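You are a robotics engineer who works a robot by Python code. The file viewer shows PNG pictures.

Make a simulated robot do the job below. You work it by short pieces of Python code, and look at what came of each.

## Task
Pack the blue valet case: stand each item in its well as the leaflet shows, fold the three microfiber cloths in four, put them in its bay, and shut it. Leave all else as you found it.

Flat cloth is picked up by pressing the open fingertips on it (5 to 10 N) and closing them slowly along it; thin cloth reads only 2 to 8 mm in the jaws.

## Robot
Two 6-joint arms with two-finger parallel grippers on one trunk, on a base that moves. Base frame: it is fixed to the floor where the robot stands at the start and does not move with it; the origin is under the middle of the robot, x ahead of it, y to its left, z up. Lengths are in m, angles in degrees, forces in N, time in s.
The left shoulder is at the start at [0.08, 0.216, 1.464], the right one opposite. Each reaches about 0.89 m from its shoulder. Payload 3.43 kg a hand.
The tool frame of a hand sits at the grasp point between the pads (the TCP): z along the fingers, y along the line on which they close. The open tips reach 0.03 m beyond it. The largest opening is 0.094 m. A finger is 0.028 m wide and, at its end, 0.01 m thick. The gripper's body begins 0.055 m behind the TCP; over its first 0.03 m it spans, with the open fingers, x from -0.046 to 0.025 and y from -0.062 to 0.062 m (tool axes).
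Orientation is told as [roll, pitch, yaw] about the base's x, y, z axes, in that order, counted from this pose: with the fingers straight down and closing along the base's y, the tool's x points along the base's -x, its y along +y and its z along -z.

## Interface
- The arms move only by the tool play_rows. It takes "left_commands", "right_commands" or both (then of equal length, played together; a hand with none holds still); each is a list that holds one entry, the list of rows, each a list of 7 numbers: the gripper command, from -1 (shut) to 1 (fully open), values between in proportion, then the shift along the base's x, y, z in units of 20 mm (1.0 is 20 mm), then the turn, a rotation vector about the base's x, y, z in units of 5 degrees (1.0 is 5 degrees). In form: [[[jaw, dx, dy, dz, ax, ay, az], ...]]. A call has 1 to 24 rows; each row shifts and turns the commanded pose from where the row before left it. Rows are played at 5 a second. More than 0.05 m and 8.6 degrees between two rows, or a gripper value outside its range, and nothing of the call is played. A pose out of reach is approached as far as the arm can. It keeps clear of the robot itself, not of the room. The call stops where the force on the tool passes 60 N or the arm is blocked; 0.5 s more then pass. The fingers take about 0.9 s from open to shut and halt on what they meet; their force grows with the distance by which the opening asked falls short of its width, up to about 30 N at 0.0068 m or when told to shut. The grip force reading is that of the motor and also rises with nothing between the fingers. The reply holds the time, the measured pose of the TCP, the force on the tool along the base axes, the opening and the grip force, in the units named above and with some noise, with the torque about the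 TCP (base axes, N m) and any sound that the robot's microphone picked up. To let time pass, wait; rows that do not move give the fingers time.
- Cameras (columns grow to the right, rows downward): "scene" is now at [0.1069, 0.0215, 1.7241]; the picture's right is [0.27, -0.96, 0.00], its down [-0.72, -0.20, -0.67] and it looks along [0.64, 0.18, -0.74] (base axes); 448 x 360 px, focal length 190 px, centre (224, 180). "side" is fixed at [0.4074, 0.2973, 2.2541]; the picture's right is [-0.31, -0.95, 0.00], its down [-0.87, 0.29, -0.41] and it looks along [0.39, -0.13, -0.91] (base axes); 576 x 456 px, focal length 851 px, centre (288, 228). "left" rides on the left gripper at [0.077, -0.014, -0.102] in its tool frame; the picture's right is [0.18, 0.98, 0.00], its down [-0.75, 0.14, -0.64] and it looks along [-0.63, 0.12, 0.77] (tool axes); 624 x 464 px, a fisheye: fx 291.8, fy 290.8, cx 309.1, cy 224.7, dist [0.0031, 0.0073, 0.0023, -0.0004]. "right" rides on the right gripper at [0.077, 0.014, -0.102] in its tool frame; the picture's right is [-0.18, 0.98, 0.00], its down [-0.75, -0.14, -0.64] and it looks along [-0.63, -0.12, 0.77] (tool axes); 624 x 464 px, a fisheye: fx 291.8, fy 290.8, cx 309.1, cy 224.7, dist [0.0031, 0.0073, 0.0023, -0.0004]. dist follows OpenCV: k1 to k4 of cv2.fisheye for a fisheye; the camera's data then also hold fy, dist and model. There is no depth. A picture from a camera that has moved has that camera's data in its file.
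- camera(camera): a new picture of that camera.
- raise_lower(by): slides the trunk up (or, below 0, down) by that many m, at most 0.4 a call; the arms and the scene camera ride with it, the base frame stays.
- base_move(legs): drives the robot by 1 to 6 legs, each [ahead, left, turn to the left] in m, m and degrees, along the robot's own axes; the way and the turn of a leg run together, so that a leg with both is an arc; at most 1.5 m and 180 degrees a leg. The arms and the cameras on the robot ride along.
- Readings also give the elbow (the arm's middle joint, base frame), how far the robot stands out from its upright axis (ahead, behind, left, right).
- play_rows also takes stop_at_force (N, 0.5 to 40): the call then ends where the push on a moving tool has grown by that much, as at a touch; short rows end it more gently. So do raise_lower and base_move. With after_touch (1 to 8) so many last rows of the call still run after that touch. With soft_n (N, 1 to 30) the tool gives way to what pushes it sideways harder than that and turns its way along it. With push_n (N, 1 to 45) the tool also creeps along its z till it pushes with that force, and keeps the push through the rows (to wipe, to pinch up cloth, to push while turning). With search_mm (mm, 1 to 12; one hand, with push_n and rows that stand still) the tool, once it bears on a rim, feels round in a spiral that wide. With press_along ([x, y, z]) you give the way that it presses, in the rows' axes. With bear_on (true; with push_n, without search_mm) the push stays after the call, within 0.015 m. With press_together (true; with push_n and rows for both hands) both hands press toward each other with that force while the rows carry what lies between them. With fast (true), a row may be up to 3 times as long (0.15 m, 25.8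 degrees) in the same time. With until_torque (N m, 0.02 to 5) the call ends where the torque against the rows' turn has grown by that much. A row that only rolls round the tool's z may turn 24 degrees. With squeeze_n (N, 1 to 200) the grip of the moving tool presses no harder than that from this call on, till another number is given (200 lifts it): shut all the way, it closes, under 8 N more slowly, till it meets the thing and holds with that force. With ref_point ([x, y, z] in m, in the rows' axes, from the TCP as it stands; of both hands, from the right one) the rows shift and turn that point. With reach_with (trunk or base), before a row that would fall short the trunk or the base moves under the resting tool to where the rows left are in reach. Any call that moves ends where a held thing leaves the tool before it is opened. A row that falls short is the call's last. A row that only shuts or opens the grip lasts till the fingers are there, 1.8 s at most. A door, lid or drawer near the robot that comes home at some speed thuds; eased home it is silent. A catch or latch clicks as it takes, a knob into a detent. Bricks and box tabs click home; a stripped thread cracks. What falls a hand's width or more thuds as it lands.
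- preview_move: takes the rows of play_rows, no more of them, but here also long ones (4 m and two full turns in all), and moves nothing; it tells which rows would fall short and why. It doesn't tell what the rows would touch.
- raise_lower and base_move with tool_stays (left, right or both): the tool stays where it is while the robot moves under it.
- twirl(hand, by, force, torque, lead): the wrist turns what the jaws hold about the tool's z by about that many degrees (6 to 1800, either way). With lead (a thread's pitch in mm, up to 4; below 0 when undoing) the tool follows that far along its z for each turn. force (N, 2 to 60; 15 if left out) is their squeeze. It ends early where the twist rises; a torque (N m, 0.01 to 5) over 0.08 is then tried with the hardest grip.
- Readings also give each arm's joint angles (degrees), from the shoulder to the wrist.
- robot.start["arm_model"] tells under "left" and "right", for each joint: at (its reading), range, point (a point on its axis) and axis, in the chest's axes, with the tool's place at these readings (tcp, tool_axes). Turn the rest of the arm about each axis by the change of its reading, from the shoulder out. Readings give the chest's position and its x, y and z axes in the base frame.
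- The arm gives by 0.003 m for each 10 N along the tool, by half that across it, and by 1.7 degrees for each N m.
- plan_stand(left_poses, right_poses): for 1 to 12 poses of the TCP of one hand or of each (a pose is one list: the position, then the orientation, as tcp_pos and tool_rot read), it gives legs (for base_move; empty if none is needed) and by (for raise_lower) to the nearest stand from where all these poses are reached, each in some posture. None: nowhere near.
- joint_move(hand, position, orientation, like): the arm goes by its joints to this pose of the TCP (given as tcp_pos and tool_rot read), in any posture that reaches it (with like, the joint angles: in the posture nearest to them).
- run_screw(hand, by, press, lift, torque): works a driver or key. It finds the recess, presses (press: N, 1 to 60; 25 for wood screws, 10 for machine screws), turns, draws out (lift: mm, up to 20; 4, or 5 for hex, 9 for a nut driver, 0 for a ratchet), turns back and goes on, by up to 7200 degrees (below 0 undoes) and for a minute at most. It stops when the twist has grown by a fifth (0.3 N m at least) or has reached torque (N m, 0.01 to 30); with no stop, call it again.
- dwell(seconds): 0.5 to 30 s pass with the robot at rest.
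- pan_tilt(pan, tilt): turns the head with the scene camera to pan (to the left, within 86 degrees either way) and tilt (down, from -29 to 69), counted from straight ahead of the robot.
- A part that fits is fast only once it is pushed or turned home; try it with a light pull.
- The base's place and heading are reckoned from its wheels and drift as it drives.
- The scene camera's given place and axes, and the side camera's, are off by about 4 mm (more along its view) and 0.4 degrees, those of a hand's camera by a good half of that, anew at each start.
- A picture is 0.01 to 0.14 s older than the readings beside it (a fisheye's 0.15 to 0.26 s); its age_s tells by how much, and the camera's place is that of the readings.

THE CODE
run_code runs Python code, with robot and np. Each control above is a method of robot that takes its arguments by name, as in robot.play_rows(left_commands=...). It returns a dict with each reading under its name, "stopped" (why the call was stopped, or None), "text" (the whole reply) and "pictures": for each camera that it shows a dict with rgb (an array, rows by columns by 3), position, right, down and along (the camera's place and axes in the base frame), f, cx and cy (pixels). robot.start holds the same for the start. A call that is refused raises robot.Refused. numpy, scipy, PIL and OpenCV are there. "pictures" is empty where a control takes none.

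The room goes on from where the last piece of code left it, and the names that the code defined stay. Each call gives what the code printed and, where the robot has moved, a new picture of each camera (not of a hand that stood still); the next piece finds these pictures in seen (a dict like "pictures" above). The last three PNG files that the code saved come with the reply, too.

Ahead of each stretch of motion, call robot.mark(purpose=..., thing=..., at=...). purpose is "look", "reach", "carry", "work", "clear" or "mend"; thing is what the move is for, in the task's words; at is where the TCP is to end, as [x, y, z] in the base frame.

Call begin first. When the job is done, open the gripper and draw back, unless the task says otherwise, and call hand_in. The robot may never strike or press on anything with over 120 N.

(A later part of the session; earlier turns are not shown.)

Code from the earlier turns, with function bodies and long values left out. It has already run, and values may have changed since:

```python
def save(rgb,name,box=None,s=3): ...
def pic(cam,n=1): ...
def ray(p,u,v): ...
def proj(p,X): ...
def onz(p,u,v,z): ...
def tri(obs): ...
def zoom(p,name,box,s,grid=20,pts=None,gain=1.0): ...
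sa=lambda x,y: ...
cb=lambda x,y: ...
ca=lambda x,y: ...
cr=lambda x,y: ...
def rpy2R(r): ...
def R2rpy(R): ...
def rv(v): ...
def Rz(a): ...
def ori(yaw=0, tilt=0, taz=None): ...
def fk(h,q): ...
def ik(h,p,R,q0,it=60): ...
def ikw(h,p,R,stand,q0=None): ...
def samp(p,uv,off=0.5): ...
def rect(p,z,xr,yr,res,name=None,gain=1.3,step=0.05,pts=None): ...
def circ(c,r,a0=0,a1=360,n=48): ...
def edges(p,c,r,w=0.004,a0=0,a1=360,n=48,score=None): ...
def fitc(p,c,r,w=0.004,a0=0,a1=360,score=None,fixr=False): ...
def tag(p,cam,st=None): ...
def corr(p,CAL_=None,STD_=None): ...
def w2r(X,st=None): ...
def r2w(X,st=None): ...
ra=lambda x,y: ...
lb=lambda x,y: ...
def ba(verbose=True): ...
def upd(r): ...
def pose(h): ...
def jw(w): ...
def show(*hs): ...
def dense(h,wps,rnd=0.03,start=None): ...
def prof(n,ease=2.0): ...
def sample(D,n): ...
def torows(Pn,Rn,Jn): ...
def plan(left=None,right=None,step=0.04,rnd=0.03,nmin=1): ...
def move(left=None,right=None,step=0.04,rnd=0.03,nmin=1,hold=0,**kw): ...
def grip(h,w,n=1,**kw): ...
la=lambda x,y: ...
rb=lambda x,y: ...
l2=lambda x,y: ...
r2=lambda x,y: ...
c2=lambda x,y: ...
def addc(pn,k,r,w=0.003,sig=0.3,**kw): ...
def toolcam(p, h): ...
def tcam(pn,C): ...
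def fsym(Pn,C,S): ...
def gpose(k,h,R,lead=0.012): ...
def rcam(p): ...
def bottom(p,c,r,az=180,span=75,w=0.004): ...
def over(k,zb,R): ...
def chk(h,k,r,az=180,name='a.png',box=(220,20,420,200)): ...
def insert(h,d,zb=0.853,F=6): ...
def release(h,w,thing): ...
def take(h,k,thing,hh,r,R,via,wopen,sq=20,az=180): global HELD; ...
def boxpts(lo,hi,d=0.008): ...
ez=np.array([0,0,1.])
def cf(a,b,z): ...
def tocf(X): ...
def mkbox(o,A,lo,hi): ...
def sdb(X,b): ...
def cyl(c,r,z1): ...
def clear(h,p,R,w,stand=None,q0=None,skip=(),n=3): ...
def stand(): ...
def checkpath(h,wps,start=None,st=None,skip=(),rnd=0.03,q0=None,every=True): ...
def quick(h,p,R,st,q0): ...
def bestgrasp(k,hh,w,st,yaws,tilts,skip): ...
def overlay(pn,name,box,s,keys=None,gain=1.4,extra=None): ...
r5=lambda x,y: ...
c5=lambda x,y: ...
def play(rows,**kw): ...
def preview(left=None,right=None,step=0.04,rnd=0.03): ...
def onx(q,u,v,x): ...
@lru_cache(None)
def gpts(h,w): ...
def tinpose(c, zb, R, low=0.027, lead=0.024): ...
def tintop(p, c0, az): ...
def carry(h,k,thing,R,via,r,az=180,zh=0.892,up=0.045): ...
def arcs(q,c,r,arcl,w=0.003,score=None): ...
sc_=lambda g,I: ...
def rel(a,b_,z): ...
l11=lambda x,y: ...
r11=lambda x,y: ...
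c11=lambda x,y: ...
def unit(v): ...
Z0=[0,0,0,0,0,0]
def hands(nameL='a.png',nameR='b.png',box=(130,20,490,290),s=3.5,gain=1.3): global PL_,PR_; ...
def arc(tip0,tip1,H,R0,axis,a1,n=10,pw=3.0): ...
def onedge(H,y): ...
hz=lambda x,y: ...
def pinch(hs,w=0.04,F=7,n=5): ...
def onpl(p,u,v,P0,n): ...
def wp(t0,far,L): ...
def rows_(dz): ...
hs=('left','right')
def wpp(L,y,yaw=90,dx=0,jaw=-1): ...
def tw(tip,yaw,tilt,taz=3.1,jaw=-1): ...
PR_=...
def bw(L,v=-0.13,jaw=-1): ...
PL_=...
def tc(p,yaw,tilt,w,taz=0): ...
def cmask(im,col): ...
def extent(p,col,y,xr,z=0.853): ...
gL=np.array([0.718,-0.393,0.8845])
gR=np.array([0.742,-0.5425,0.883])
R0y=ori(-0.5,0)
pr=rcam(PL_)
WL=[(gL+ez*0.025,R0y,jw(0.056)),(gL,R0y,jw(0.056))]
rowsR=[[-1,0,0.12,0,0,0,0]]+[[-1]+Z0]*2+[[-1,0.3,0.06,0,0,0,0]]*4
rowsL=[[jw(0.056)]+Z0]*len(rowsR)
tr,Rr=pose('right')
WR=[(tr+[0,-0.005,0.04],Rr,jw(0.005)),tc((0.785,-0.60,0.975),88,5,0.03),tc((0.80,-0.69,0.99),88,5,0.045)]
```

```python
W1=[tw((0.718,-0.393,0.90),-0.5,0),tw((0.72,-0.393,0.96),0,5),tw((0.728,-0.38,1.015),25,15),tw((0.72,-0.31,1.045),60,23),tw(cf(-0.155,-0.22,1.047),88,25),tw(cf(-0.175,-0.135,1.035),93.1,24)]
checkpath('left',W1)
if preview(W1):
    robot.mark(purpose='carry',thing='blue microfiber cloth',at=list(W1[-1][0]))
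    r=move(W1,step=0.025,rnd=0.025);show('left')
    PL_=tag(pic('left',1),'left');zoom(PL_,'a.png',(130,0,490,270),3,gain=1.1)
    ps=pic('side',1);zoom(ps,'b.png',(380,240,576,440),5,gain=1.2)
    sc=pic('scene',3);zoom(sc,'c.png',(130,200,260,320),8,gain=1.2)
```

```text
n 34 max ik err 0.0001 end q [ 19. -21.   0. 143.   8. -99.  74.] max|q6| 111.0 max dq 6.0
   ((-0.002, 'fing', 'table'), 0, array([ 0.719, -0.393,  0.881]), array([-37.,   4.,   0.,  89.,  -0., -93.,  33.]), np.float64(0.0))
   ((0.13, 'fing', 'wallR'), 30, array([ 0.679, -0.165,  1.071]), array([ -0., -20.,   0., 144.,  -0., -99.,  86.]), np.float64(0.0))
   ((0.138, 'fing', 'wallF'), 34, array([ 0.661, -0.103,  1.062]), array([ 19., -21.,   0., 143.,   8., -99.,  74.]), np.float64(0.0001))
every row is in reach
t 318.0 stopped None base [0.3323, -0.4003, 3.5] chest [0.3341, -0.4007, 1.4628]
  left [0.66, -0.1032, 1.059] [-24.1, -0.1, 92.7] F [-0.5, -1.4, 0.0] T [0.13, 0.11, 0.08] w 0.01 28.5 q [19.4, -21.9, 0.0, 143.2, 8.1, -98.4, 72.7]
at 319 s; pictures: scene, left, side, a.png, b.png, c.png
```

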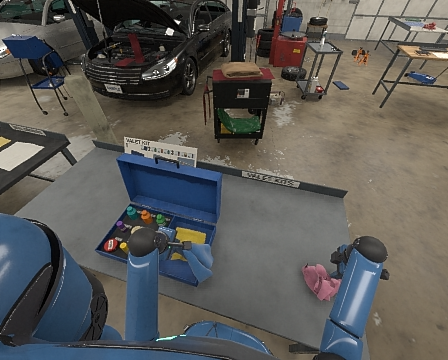

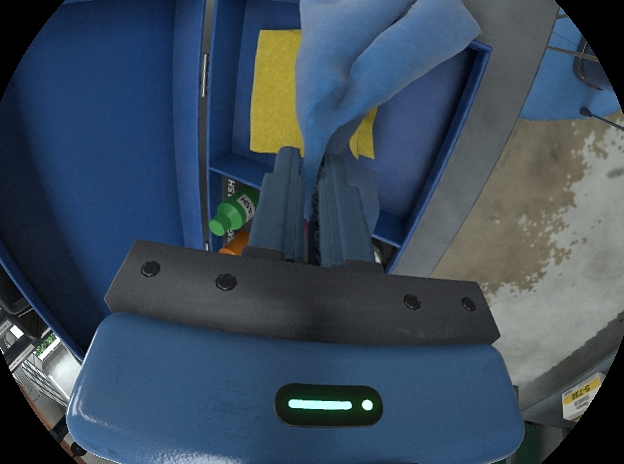

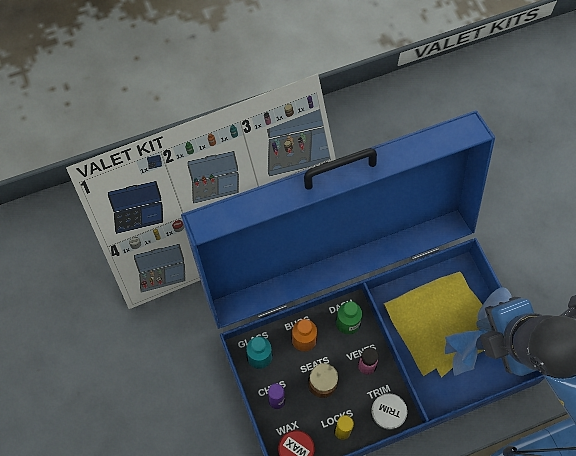

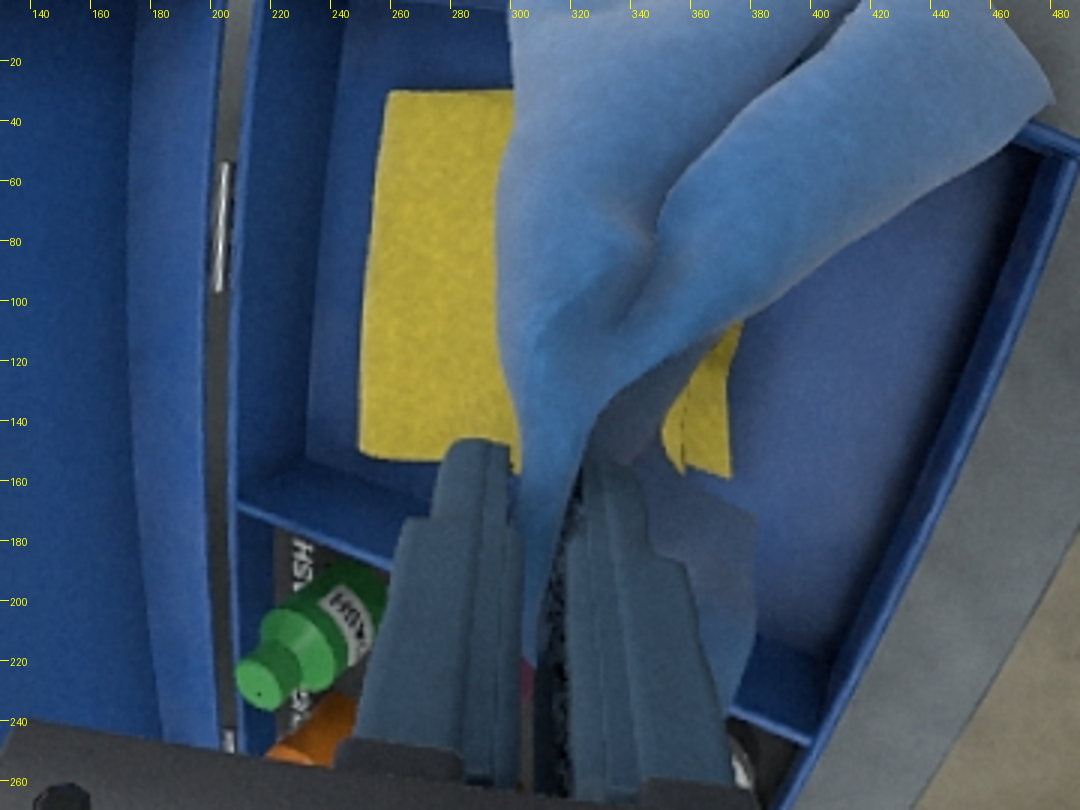

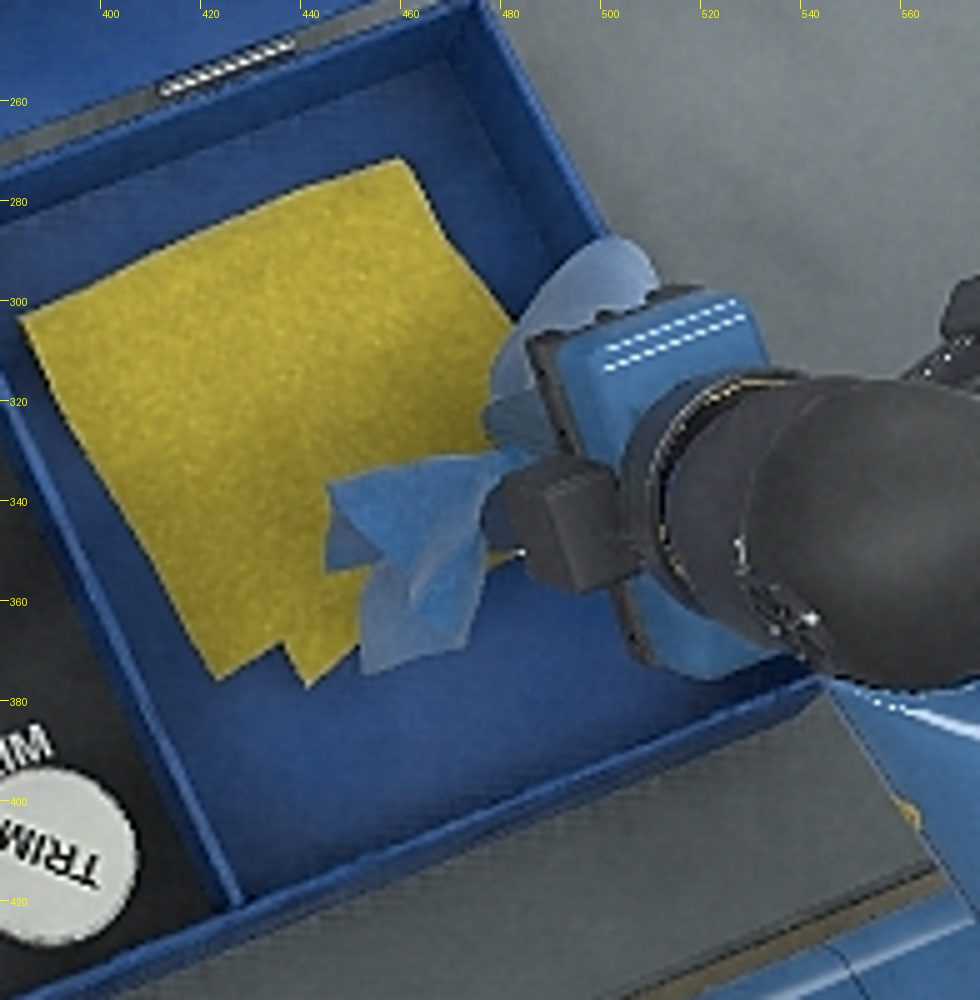

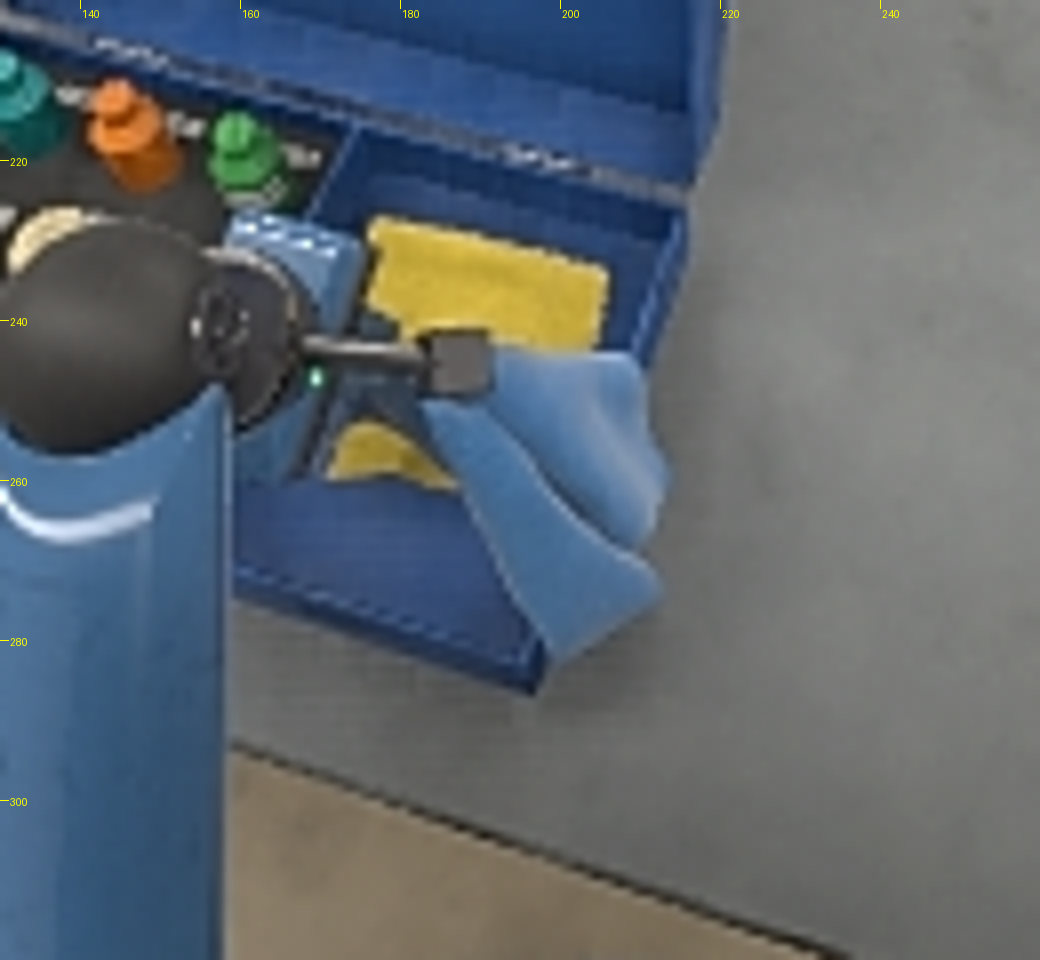

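```python
PL_=tag(pic('left',2),'left');sc=tag(pic('scene',6),'scene');psd=tag(pic('side',2),'side')
zoom(PL_,'a.png',(200,0,560,270),3,gain=1.2);zoom(sc,'b.png',(160,225,230,295),14,grid=10,gain=1.2)
pl=corr(PL_);s_=corr(sc);p_=corr(psd)
X,e=tri([(pl,481,34),(s_,199.5,282.5)]);print(X,tocf(X),e)
print('tips',tocf(pose('left')[0]+pose('left')[1][:,2]*.03))
show('left')
```

```text
[ 0.6054 -0.2153  0.8931] [-0.2487 -0.2444  0.8931] [array([-0.5, -0.9]), array([-0.2,  0.1])]
tips [-0.1758 -0.1355  1.0316]
t 318.0 stopped None base [0.3323, -0.4003, 3.5] chest [0.3341, -0.4007, 1.4628]
  left [0.66, -0.1032, 1.059] [-24.1, -0.1, 92.7] F [-0.5, -1.4, 0.0] T [0.13, 0.11, 0.08] w 0.01 28.5 q [19.4, -21.9, 0.0, 143.2, 8.1, -98.4, 72.7]
at 320 s; pictures: a.png, b.png
```

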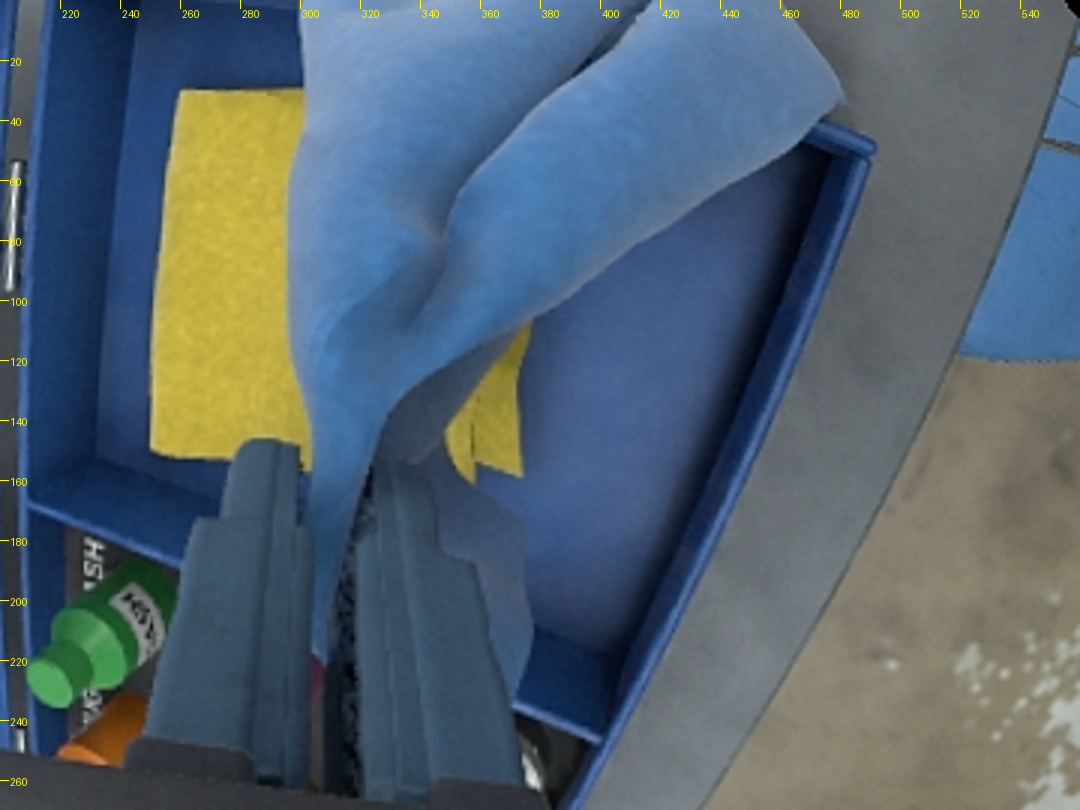

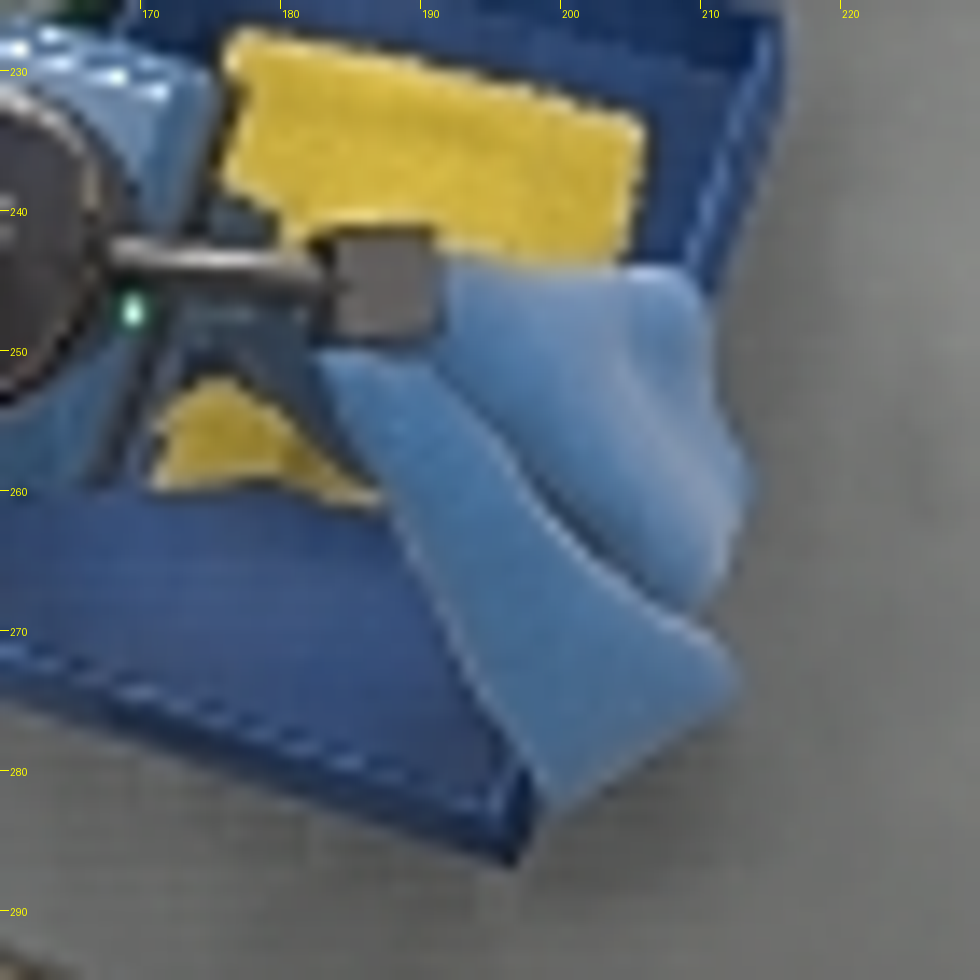

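```python
W1=[tw((0.70,-0.12,1.085),90,31),tw((0.745,-0.19,1.14),80,40),tw((0.75,-0.30,1.15),45,42),tw((0.735,-0.395,1.125),3,38)]
checkpath('left',W1)
if preview(W1):
    robot.mark(purpose='mend',thing='blue microfiber cloth',at=list(W1[-1][0]))
    r=move(W1,step=0.025,rnd=0.025);show('left')
    PL_=tag(pic('left',1),'left');zoom(PL_,'a.png',(130,0,490,270),3,gain=1.1)
    sc=tag(pic('scene',3),'scene');zoom(sc,'c.png',(190,200,320,320),8,gain=1.2)
    PR_=tag(pic('right',1),'right')
```

```text
n 28 max ik err 0.0416 end q [ -53.    2.    0.  135.  -31. -109.   35.] max|q6| 109.0 max dq 5.0
   ((0.134, 'fing', 'wallF'), 0, array([ 0.66 , -0.103,  1.059]), array([ 19., -22.,   0., 143.,   8., -98.,  73.]), np.float64(0.0))
   ((0.145, 'fing', 'lid'), 9, array([ 0.726, -0.205,  1.164]), array([ -13.,  -12.,    0.,  147.,   -8., -100.,   81.]), np.float64(0.0397))
   ((0.158, 'fing', 'wallR'), 2, array([ 0.672, -0.112,  1.083]), array([ 16., -20.,   0., 146.,   8., -99.,  75.]), np.float64(0.0))
   ((0.194, 'upper', 'wallF'), 27, array([ 0.717, -0.393,  1.149]), array([ -53.,    2.,    0.,  136.,  -31., -109.,   36.]), np.float64(0.0001))
left hand would fall short: row 2, 3, 4, 5, 6, 7, 8 (row 2: joint 3 at its end (1 is at the shoulder); short by 0.013 m and 2.0 degrees; another posture of the arm reaches the last pose; with reach_with the robot looks for a place from which the rows are in reach)
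at 320 s; pictures: scene, side
```

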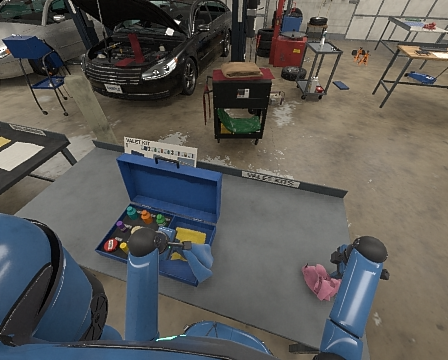

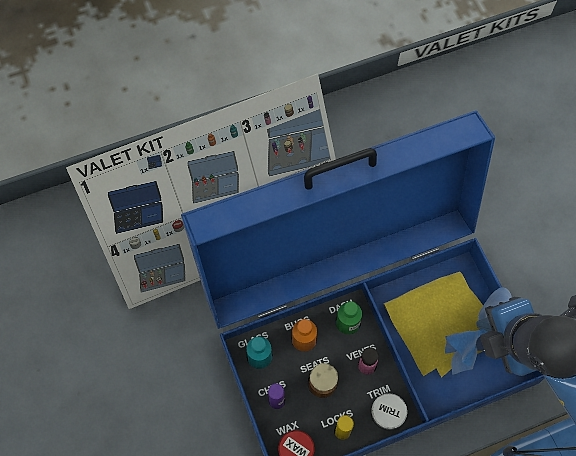

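```python
W1=[tw((0.735,-0.135,1.07),90,26),tw((0.785,-0.21,1.11),80,33),tw((0.785,-0.31,1.125),45,35),tw((0.75,-0.395,1.11),3,34)]
checkpath('left',W1)
if preview(W1):
    robot.mark(purpose='mend',thing='blue microfiber cloth',at=list(W1[-1][0]))
    r=move(W1,step=0.025,rnd=0.025);show('left')
    PL_=tag(pic('left',1),'left');zoom(PL_,'a.png',(130,0,490,270),3,gain=1.1)
    sc=tag(pic('scene',3),'scene');zoom(sc,'c.png',(190,200,320,320),8,gain=1.2)
    PR_=tag(pic('right',1),'right')
```

```text
n 29 max ik err 0.0002 end q [ -49.    4.    0.  132.  -26. -109.   34.] max|q6| 109.0 max dq 5.0
   ((0.103, 'fing', 'lid'), 9, array([ 0.767, -0.212,  1.135]), array([ -12.,   -4.,    0.,  141.,   -6., -104.,   84.]), np.float64(0.0))
   ((0.134, 'fing', 'wallF'), 0, array([ 0.66 , -0.103,  1.059]), array([ 19., -22.,   0., 143.,   8., -98.,  73.]), np.float64(0.0))
   ((0.146, 'fing', 'wallR'), 2, array([ 0.682, -0.115,  1.072]), array([  14.,  -18.,    0.,  143.,    6., -101.,   77.]), np.float64(0.0))
   ((0.188, 'upper', 'wallF'), 23, array([ 0.75 , -0.355,  1.142]), array([ -41.,    2.,    0.,  135.,  -23., -108.,   48.]), np.float64(0.0001))
every row is in reach
t 325.6 stopped None base [0.3323, -0.4003, 3.5] chest [0.3341, -0.4008, 1.4628]
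  left [0.7336, -0.3952, 1.1341] [-0.3, -33.6, 3.7] F [1.4, -0.2, 1.6] T [0.06, 0.57, 0.19] w 0.01 28.1 q [-48.6, 4.0, 0.0, 131.6, -26.1, -109.7, 34.2]
at 327 s; pictures: scene, left, side, a.png, c.png
```

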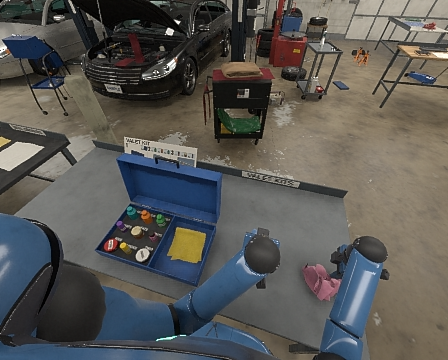

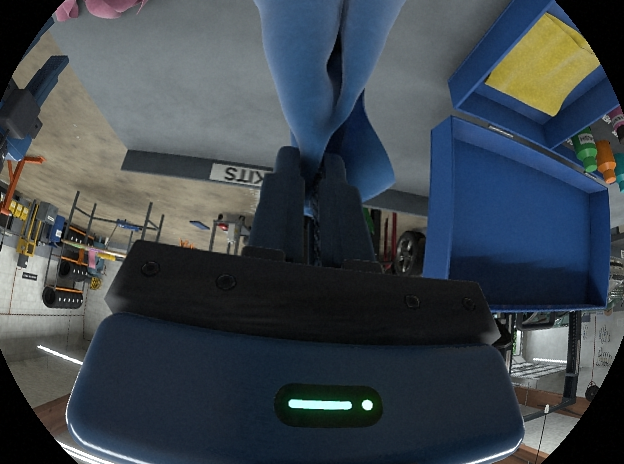

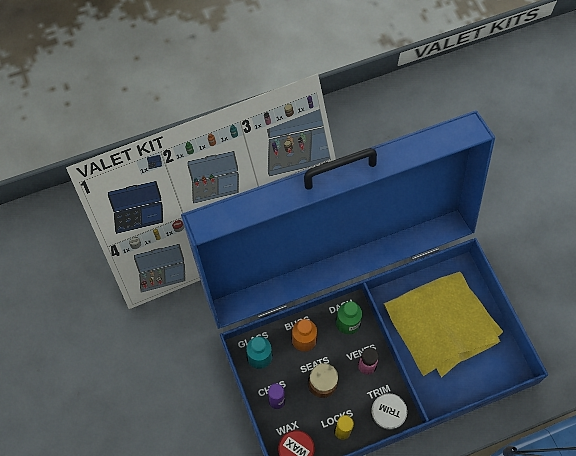

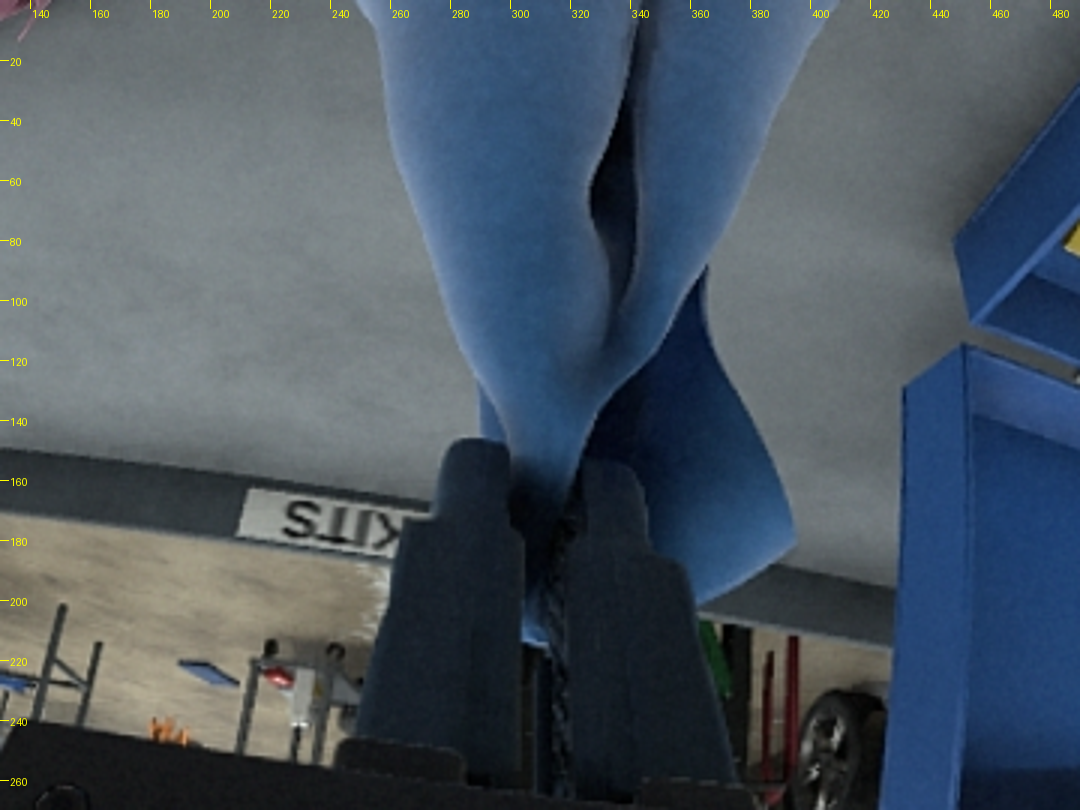

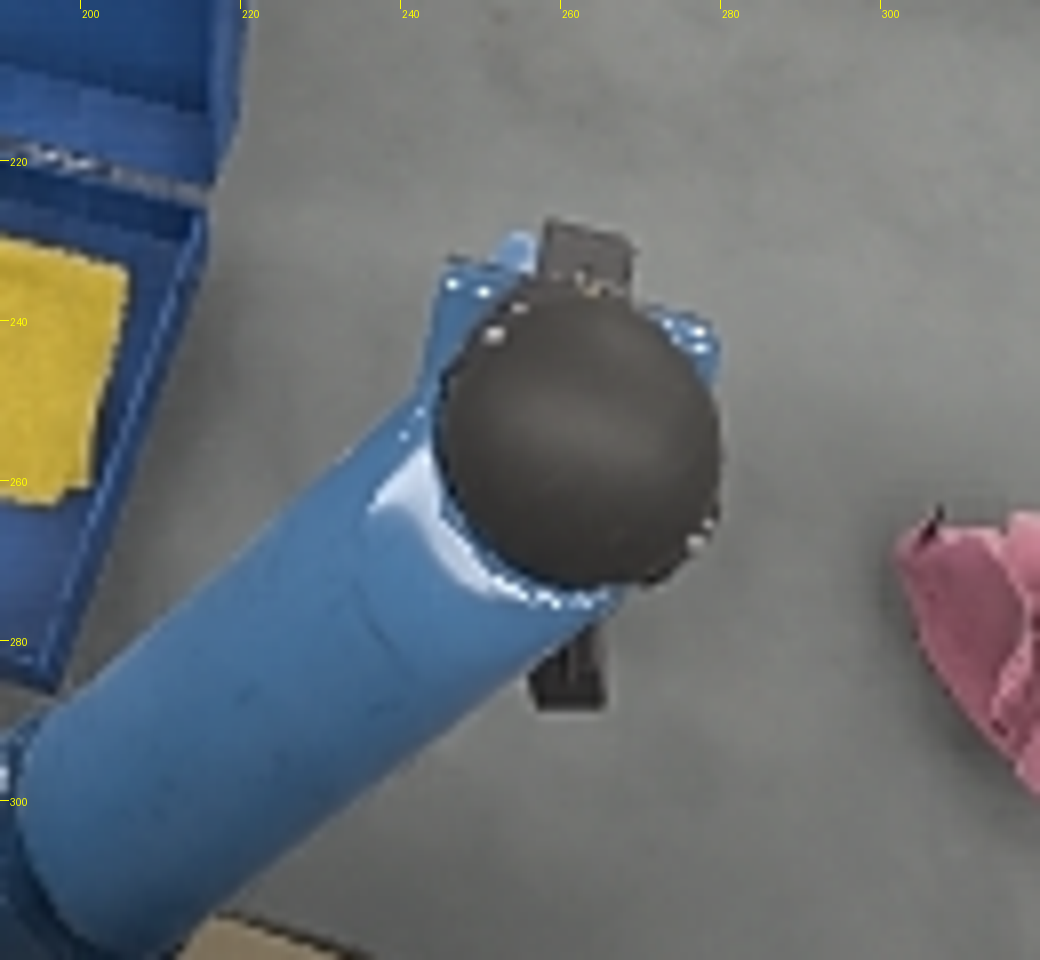

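```python
W1=[tw((0.745,-0.395,1.085),2,31),tw((0.80,-0.395,1.04),0,28,0),tw((0.875,-0.395,0.97),0,24,0),tw((0.935,-0.395,0.905),0,22,0),tw((0.965,-0.395,0.875),0,22,0)]
checkpath('left',W1)
if preview(W1):
    robot.mark(purpose='mend',thing='blue microfiber cloth',at=list(W1[-1][0]))
    r=move(W1,step=0.022,rnd=0.02);show('left')
    PL_=tag(pic('left',2),'left');zoom(PL_,'a.png',(130,0,490,270),3,gain=1.1)
    sc=tag(pic('scene',4),'scene');_=rect(corr(sc),0.853,(0.65,1.1),(-0.62,-0.2),0.0005,'c.png',gain=1.2)
```

```text
n 16 max ik err 0.0002 end q [-28.  30.   0.  54. -10. -63.  27.] max|q6| 110.0 max dq 8.0
   ((0.016, 'fing', 'table'), 16, array([ 0.954, -0.395,  0.903]), array([-28.,  30.,   0.,  54., -10., -63.,  27.]), np.float64(0.0))
   ((0.184, 'upper', 'wallF'), 4, array([ 0.77 , -0.395,  1.079]), array([ -42.,    5.,    0.,  121.,  -18., -102.,   32.]), np.float64(0.0))
every row is in reach
t 331.5 stopped None base [0.3323, -0.4003, 3.5] chest [0.3343, -0.4009, 1.4628]
  left [0.9539, -0.395, 0.9033] [0.3, -22.2, -0.3] F [0.2, -0.5, -2.9] T [0.28, 0.14, 0.15] w 0.01 28.5 q [-27.7, 29.3, 0.0, 54.4, -10.2, -63.7, 27.0]
at 332 s; pictures: scene, left, side, a.png, c.png
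```

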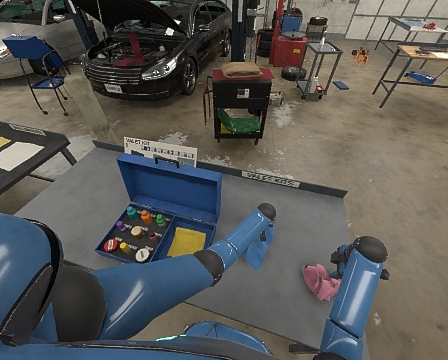

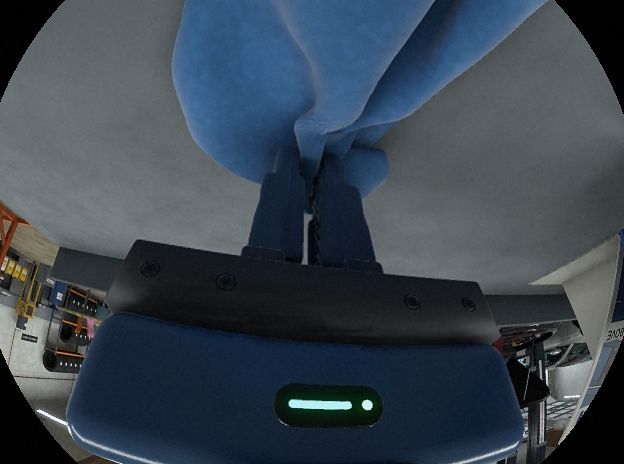

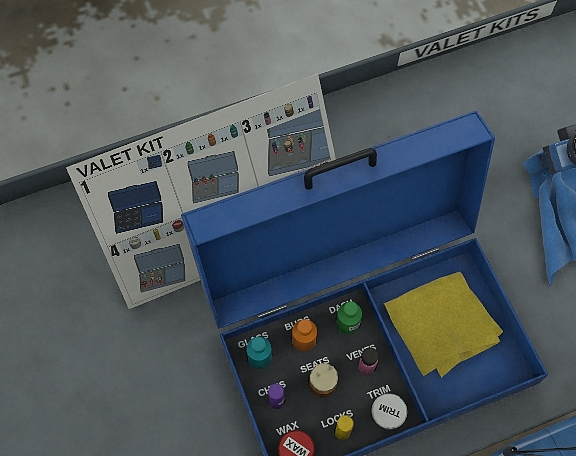

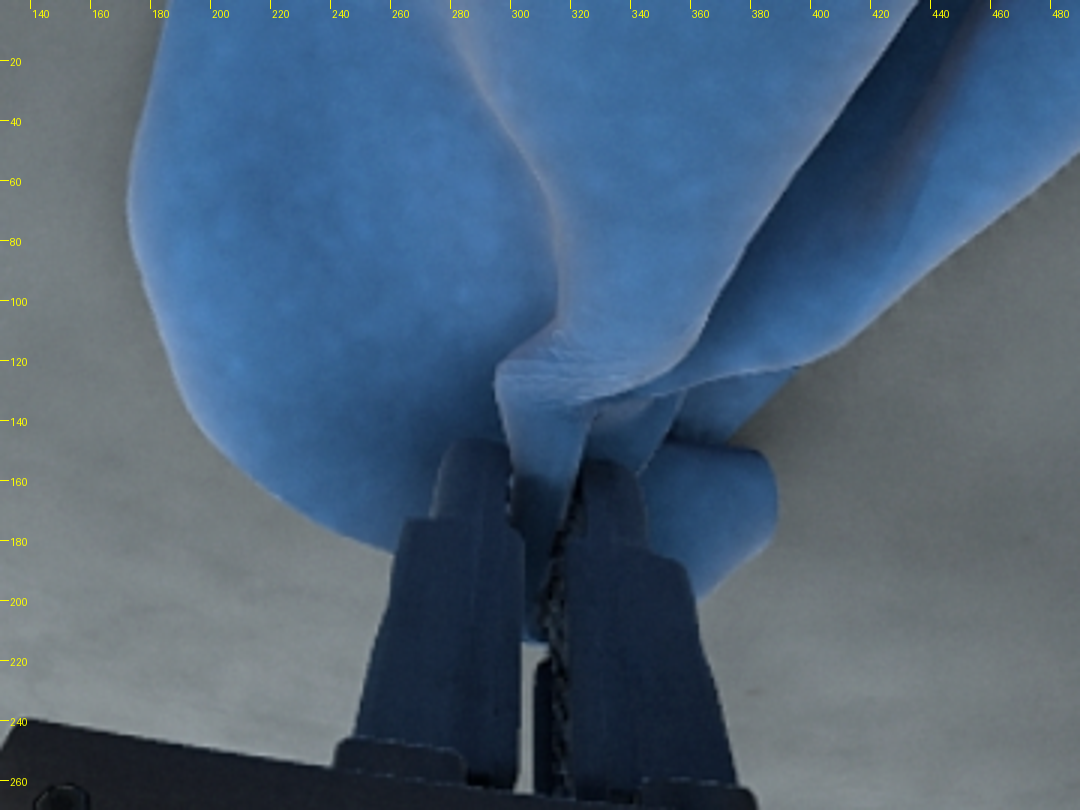

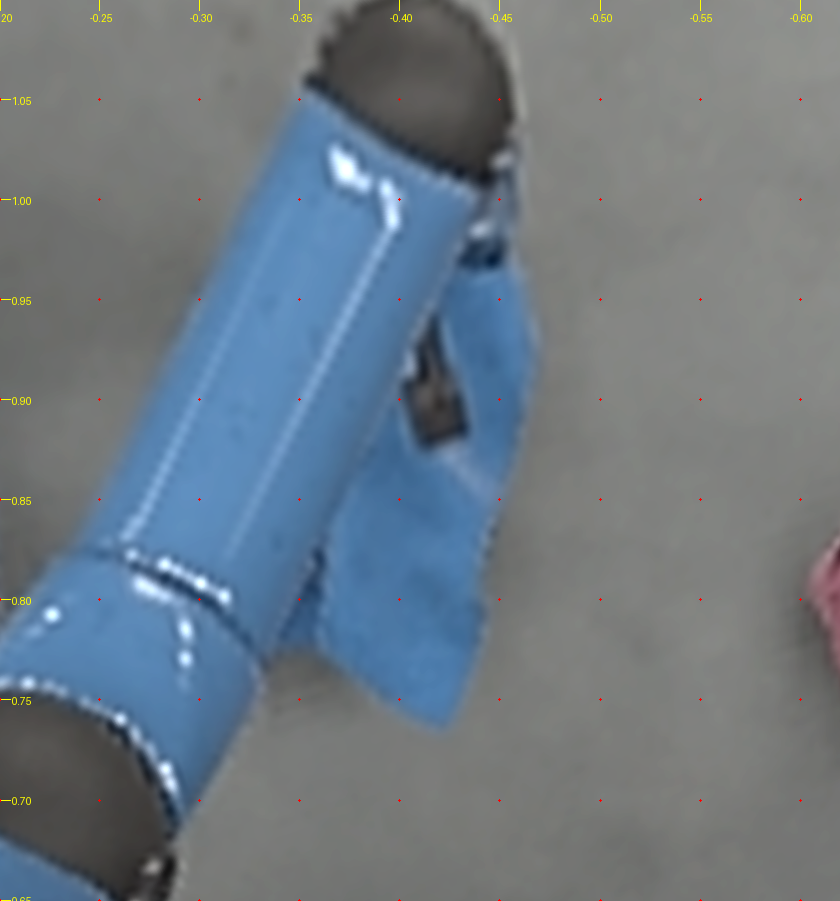

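```python
tl,Rl=pose('left')
WL=[(tl+[-0.01,0,0.04],Rl,jw(0.035)),tc((0.87,-0.36,0.99),-20,14,0.04),tc((0.755,-0.31,0.975),-45,5,0.042)]
WR=[tc((0.78,-0.62,0.99),88,7,0.042),tc((0.745,-0.52,0.975),85,5,0.042)]
checkpath('left',WL)
if preview(WL,WR):
    robot.mark(purpose='mend',thing='blue microfiber cloth',at=list(WL[-1][0]))
    grip('left',0.035)
    r=move(WL,WR,step=0.035,rnd=0.025);show(*hs);hands(box=(60,0,560,300),s=2.5,gain=1.1)
    ps=pic('side',2);sc=tag(pic('scene',4),'scene');_=rect(corr(sc),0.853,(0.65,1.1),(-0.62,-0.2),0.0005,'c.png',gain=1.2)
```

```text
n 15 max ik err 0.0002 end q [ -25.    2.    0.  109.   -2. -106.  -25.] max|q6| 106.0 max dq 6.0
   ((0.017, 'fing', 'table'), 0, array([ 0.954, -0.395,  0.903]), array([-28.,  29.,   0.,  54., -10., -64.,  27.]), np.float64(0.0))
every row is in reach
t 335.5 stopped None base [0.3323, -0.4003, 3.5] chest [0.3341, -0.4006, 1.4628]
  left [0.7547, -0.31, 0.9748] [3.4, -3.4, -45.3] F [-0.6, -0.2, 0.2] T [0.2, 0.14, 0.05] w 0.042 0.0 q [-24.4, 2.1, 0.0, 108.5, -1.8, -106.2, -24.7]
  right [0.7445, -0.5192, 0.9751] [-4.8, -0.3, 85.2] F [-0.9, -3.9, -0.7] T [0.48, -0.25, 0.07] w 0.0432 0.1 q [-13.7, -5.0, 0.0, 116.3, -1.6, -106.7, -68.6]
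at 335 s; pictures: scene, right, left, side, a.png, b.png, c.png
```

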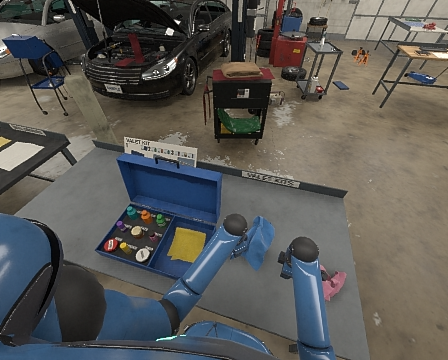

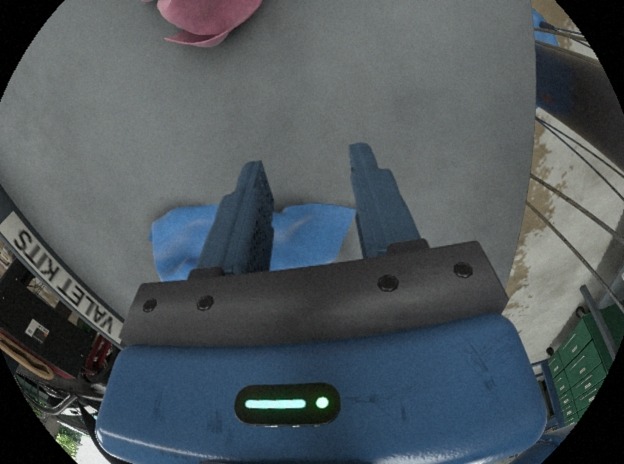

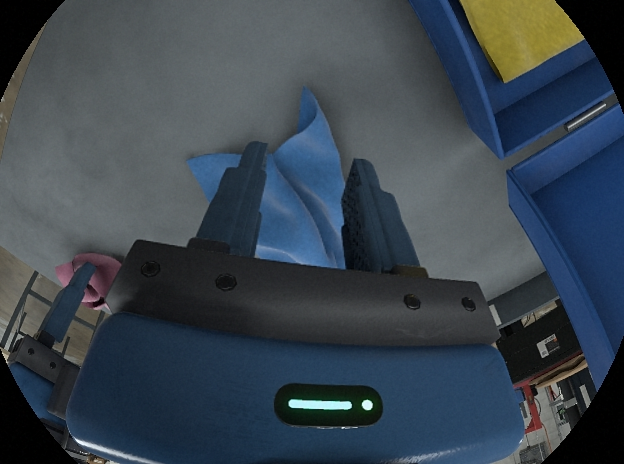

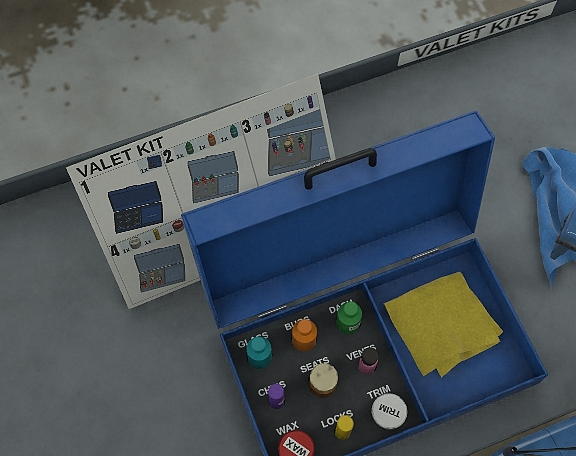

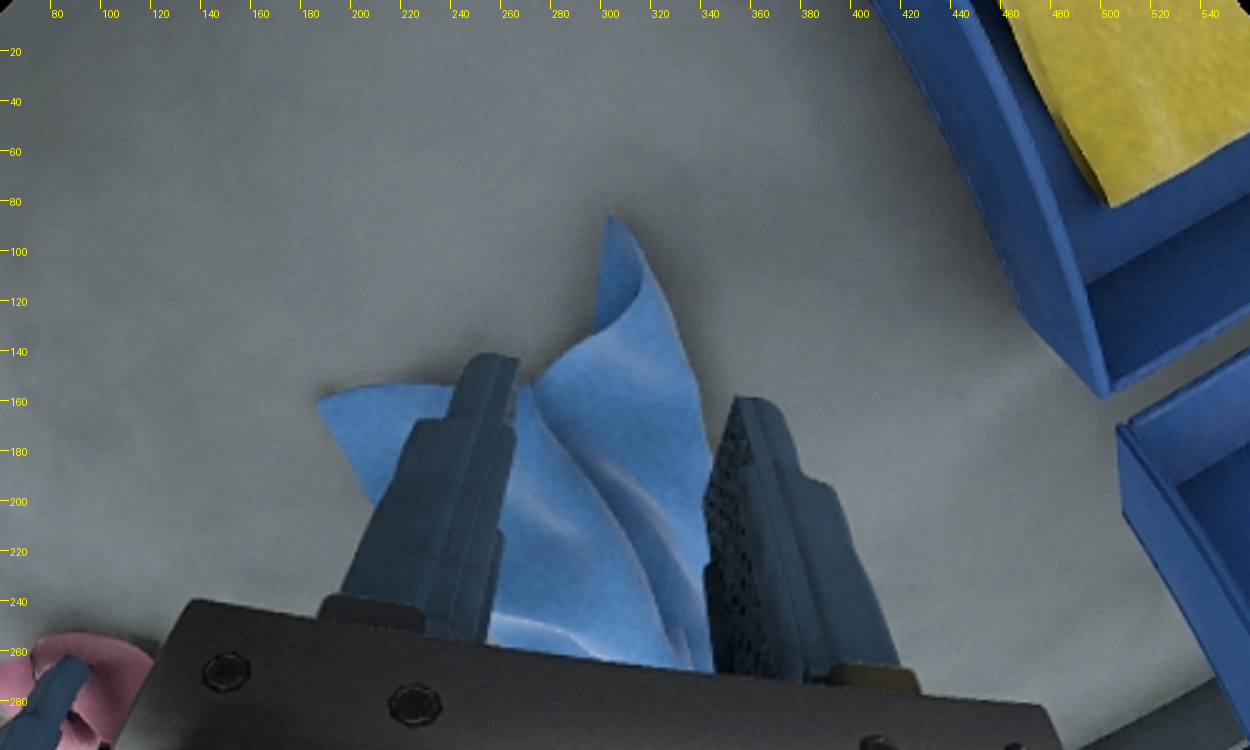

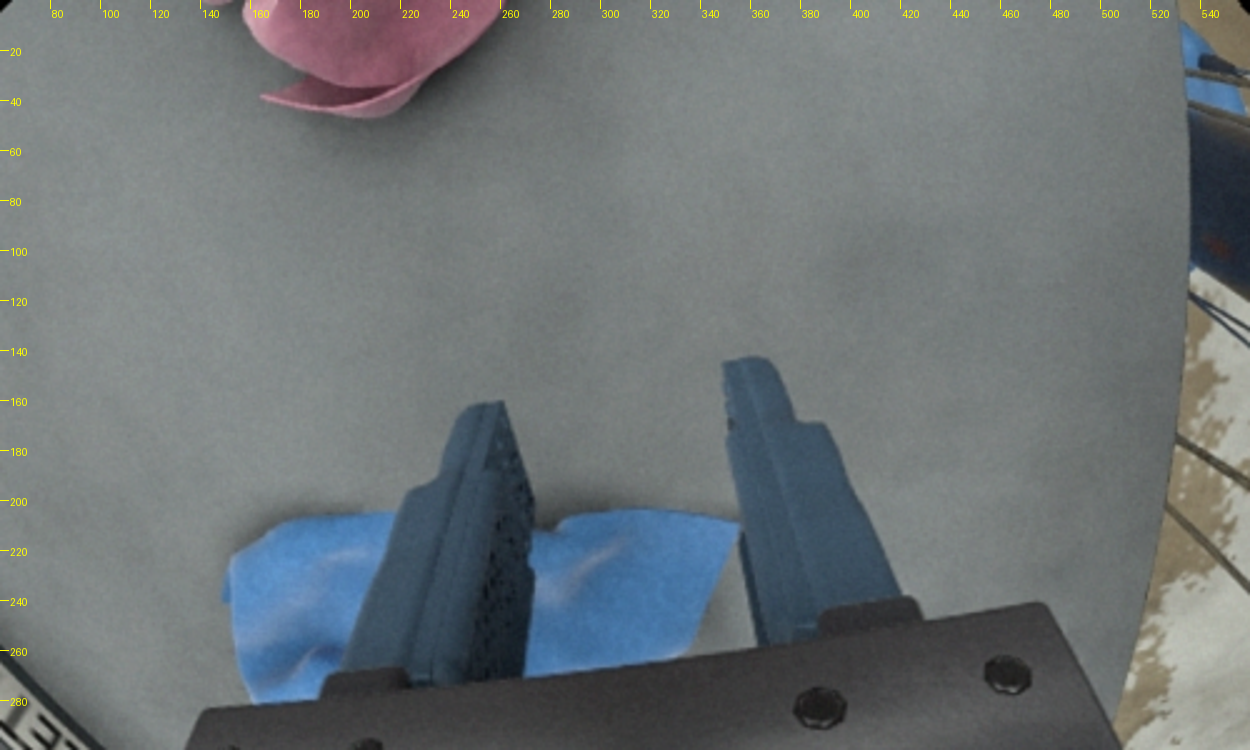

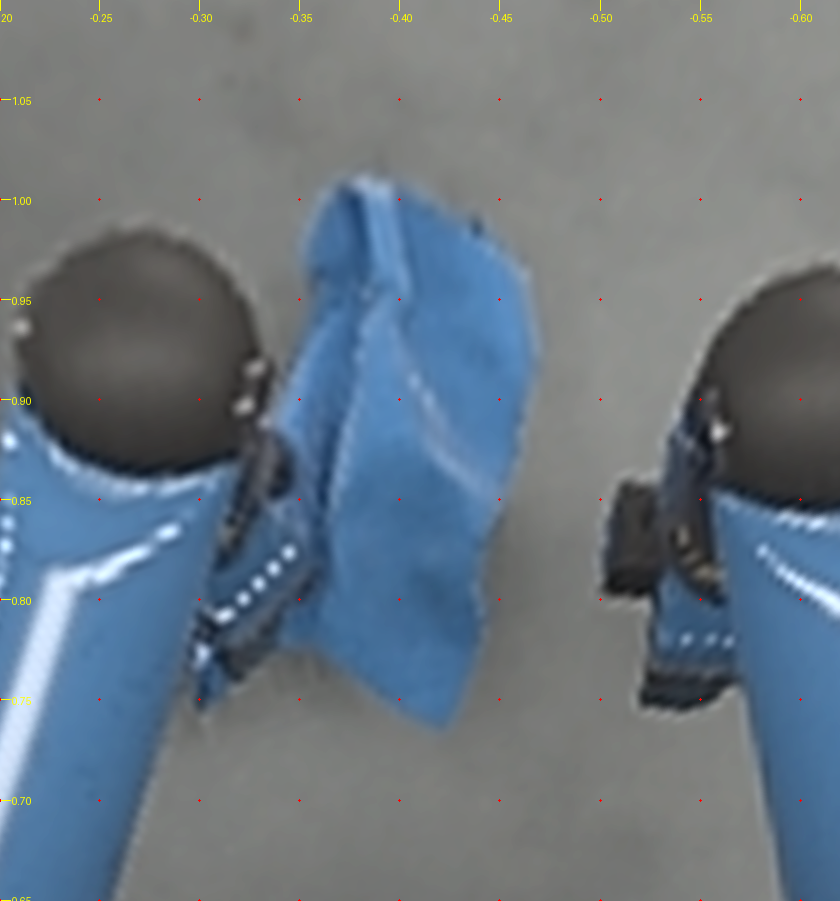

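```python
PL_=tag(pic('left',5),'left');zoom(PL_,'a.png',(170,70,370,280),6,grid=10,gain=1.25)
psd=tag(pic('side',4),'side');zoom(psd,'b.png',(506,135,576,300),7,grid=10,gain=1.25)
pl=corr(PL_);_=rect(pl,0.856,(0.70,0.92),(-0.48,-0.26),0.00025,'c.png',step=0.02,gain=1.25)
for nm,uv in dict(A=(304,86),B=(317,113),C=(297,133),D=(273,154),E=(187,161)).items():print(nm,onz(pl,*uv,0.854).round(4))
print(tri([(pl,304,86),(corr(psd),549.5,286)]))
```

```text
A [ 0.7395 -0.2989  0.854 ]
B [ 0.7641 -0.3036  0.854 ]
C [ 0.7695 -0.3269  0.854 ]
D [ 0.7736 -0.3552  0.854 ]
E [ 0.7301 -0.4208  0.854 ]
(array([ 0.7451, -0.3005,  0.8455]), [array([2.1, 3.5]), array([0.5, 1.8])])
at 335 s; pictures: a.png, b.png, c.png
```

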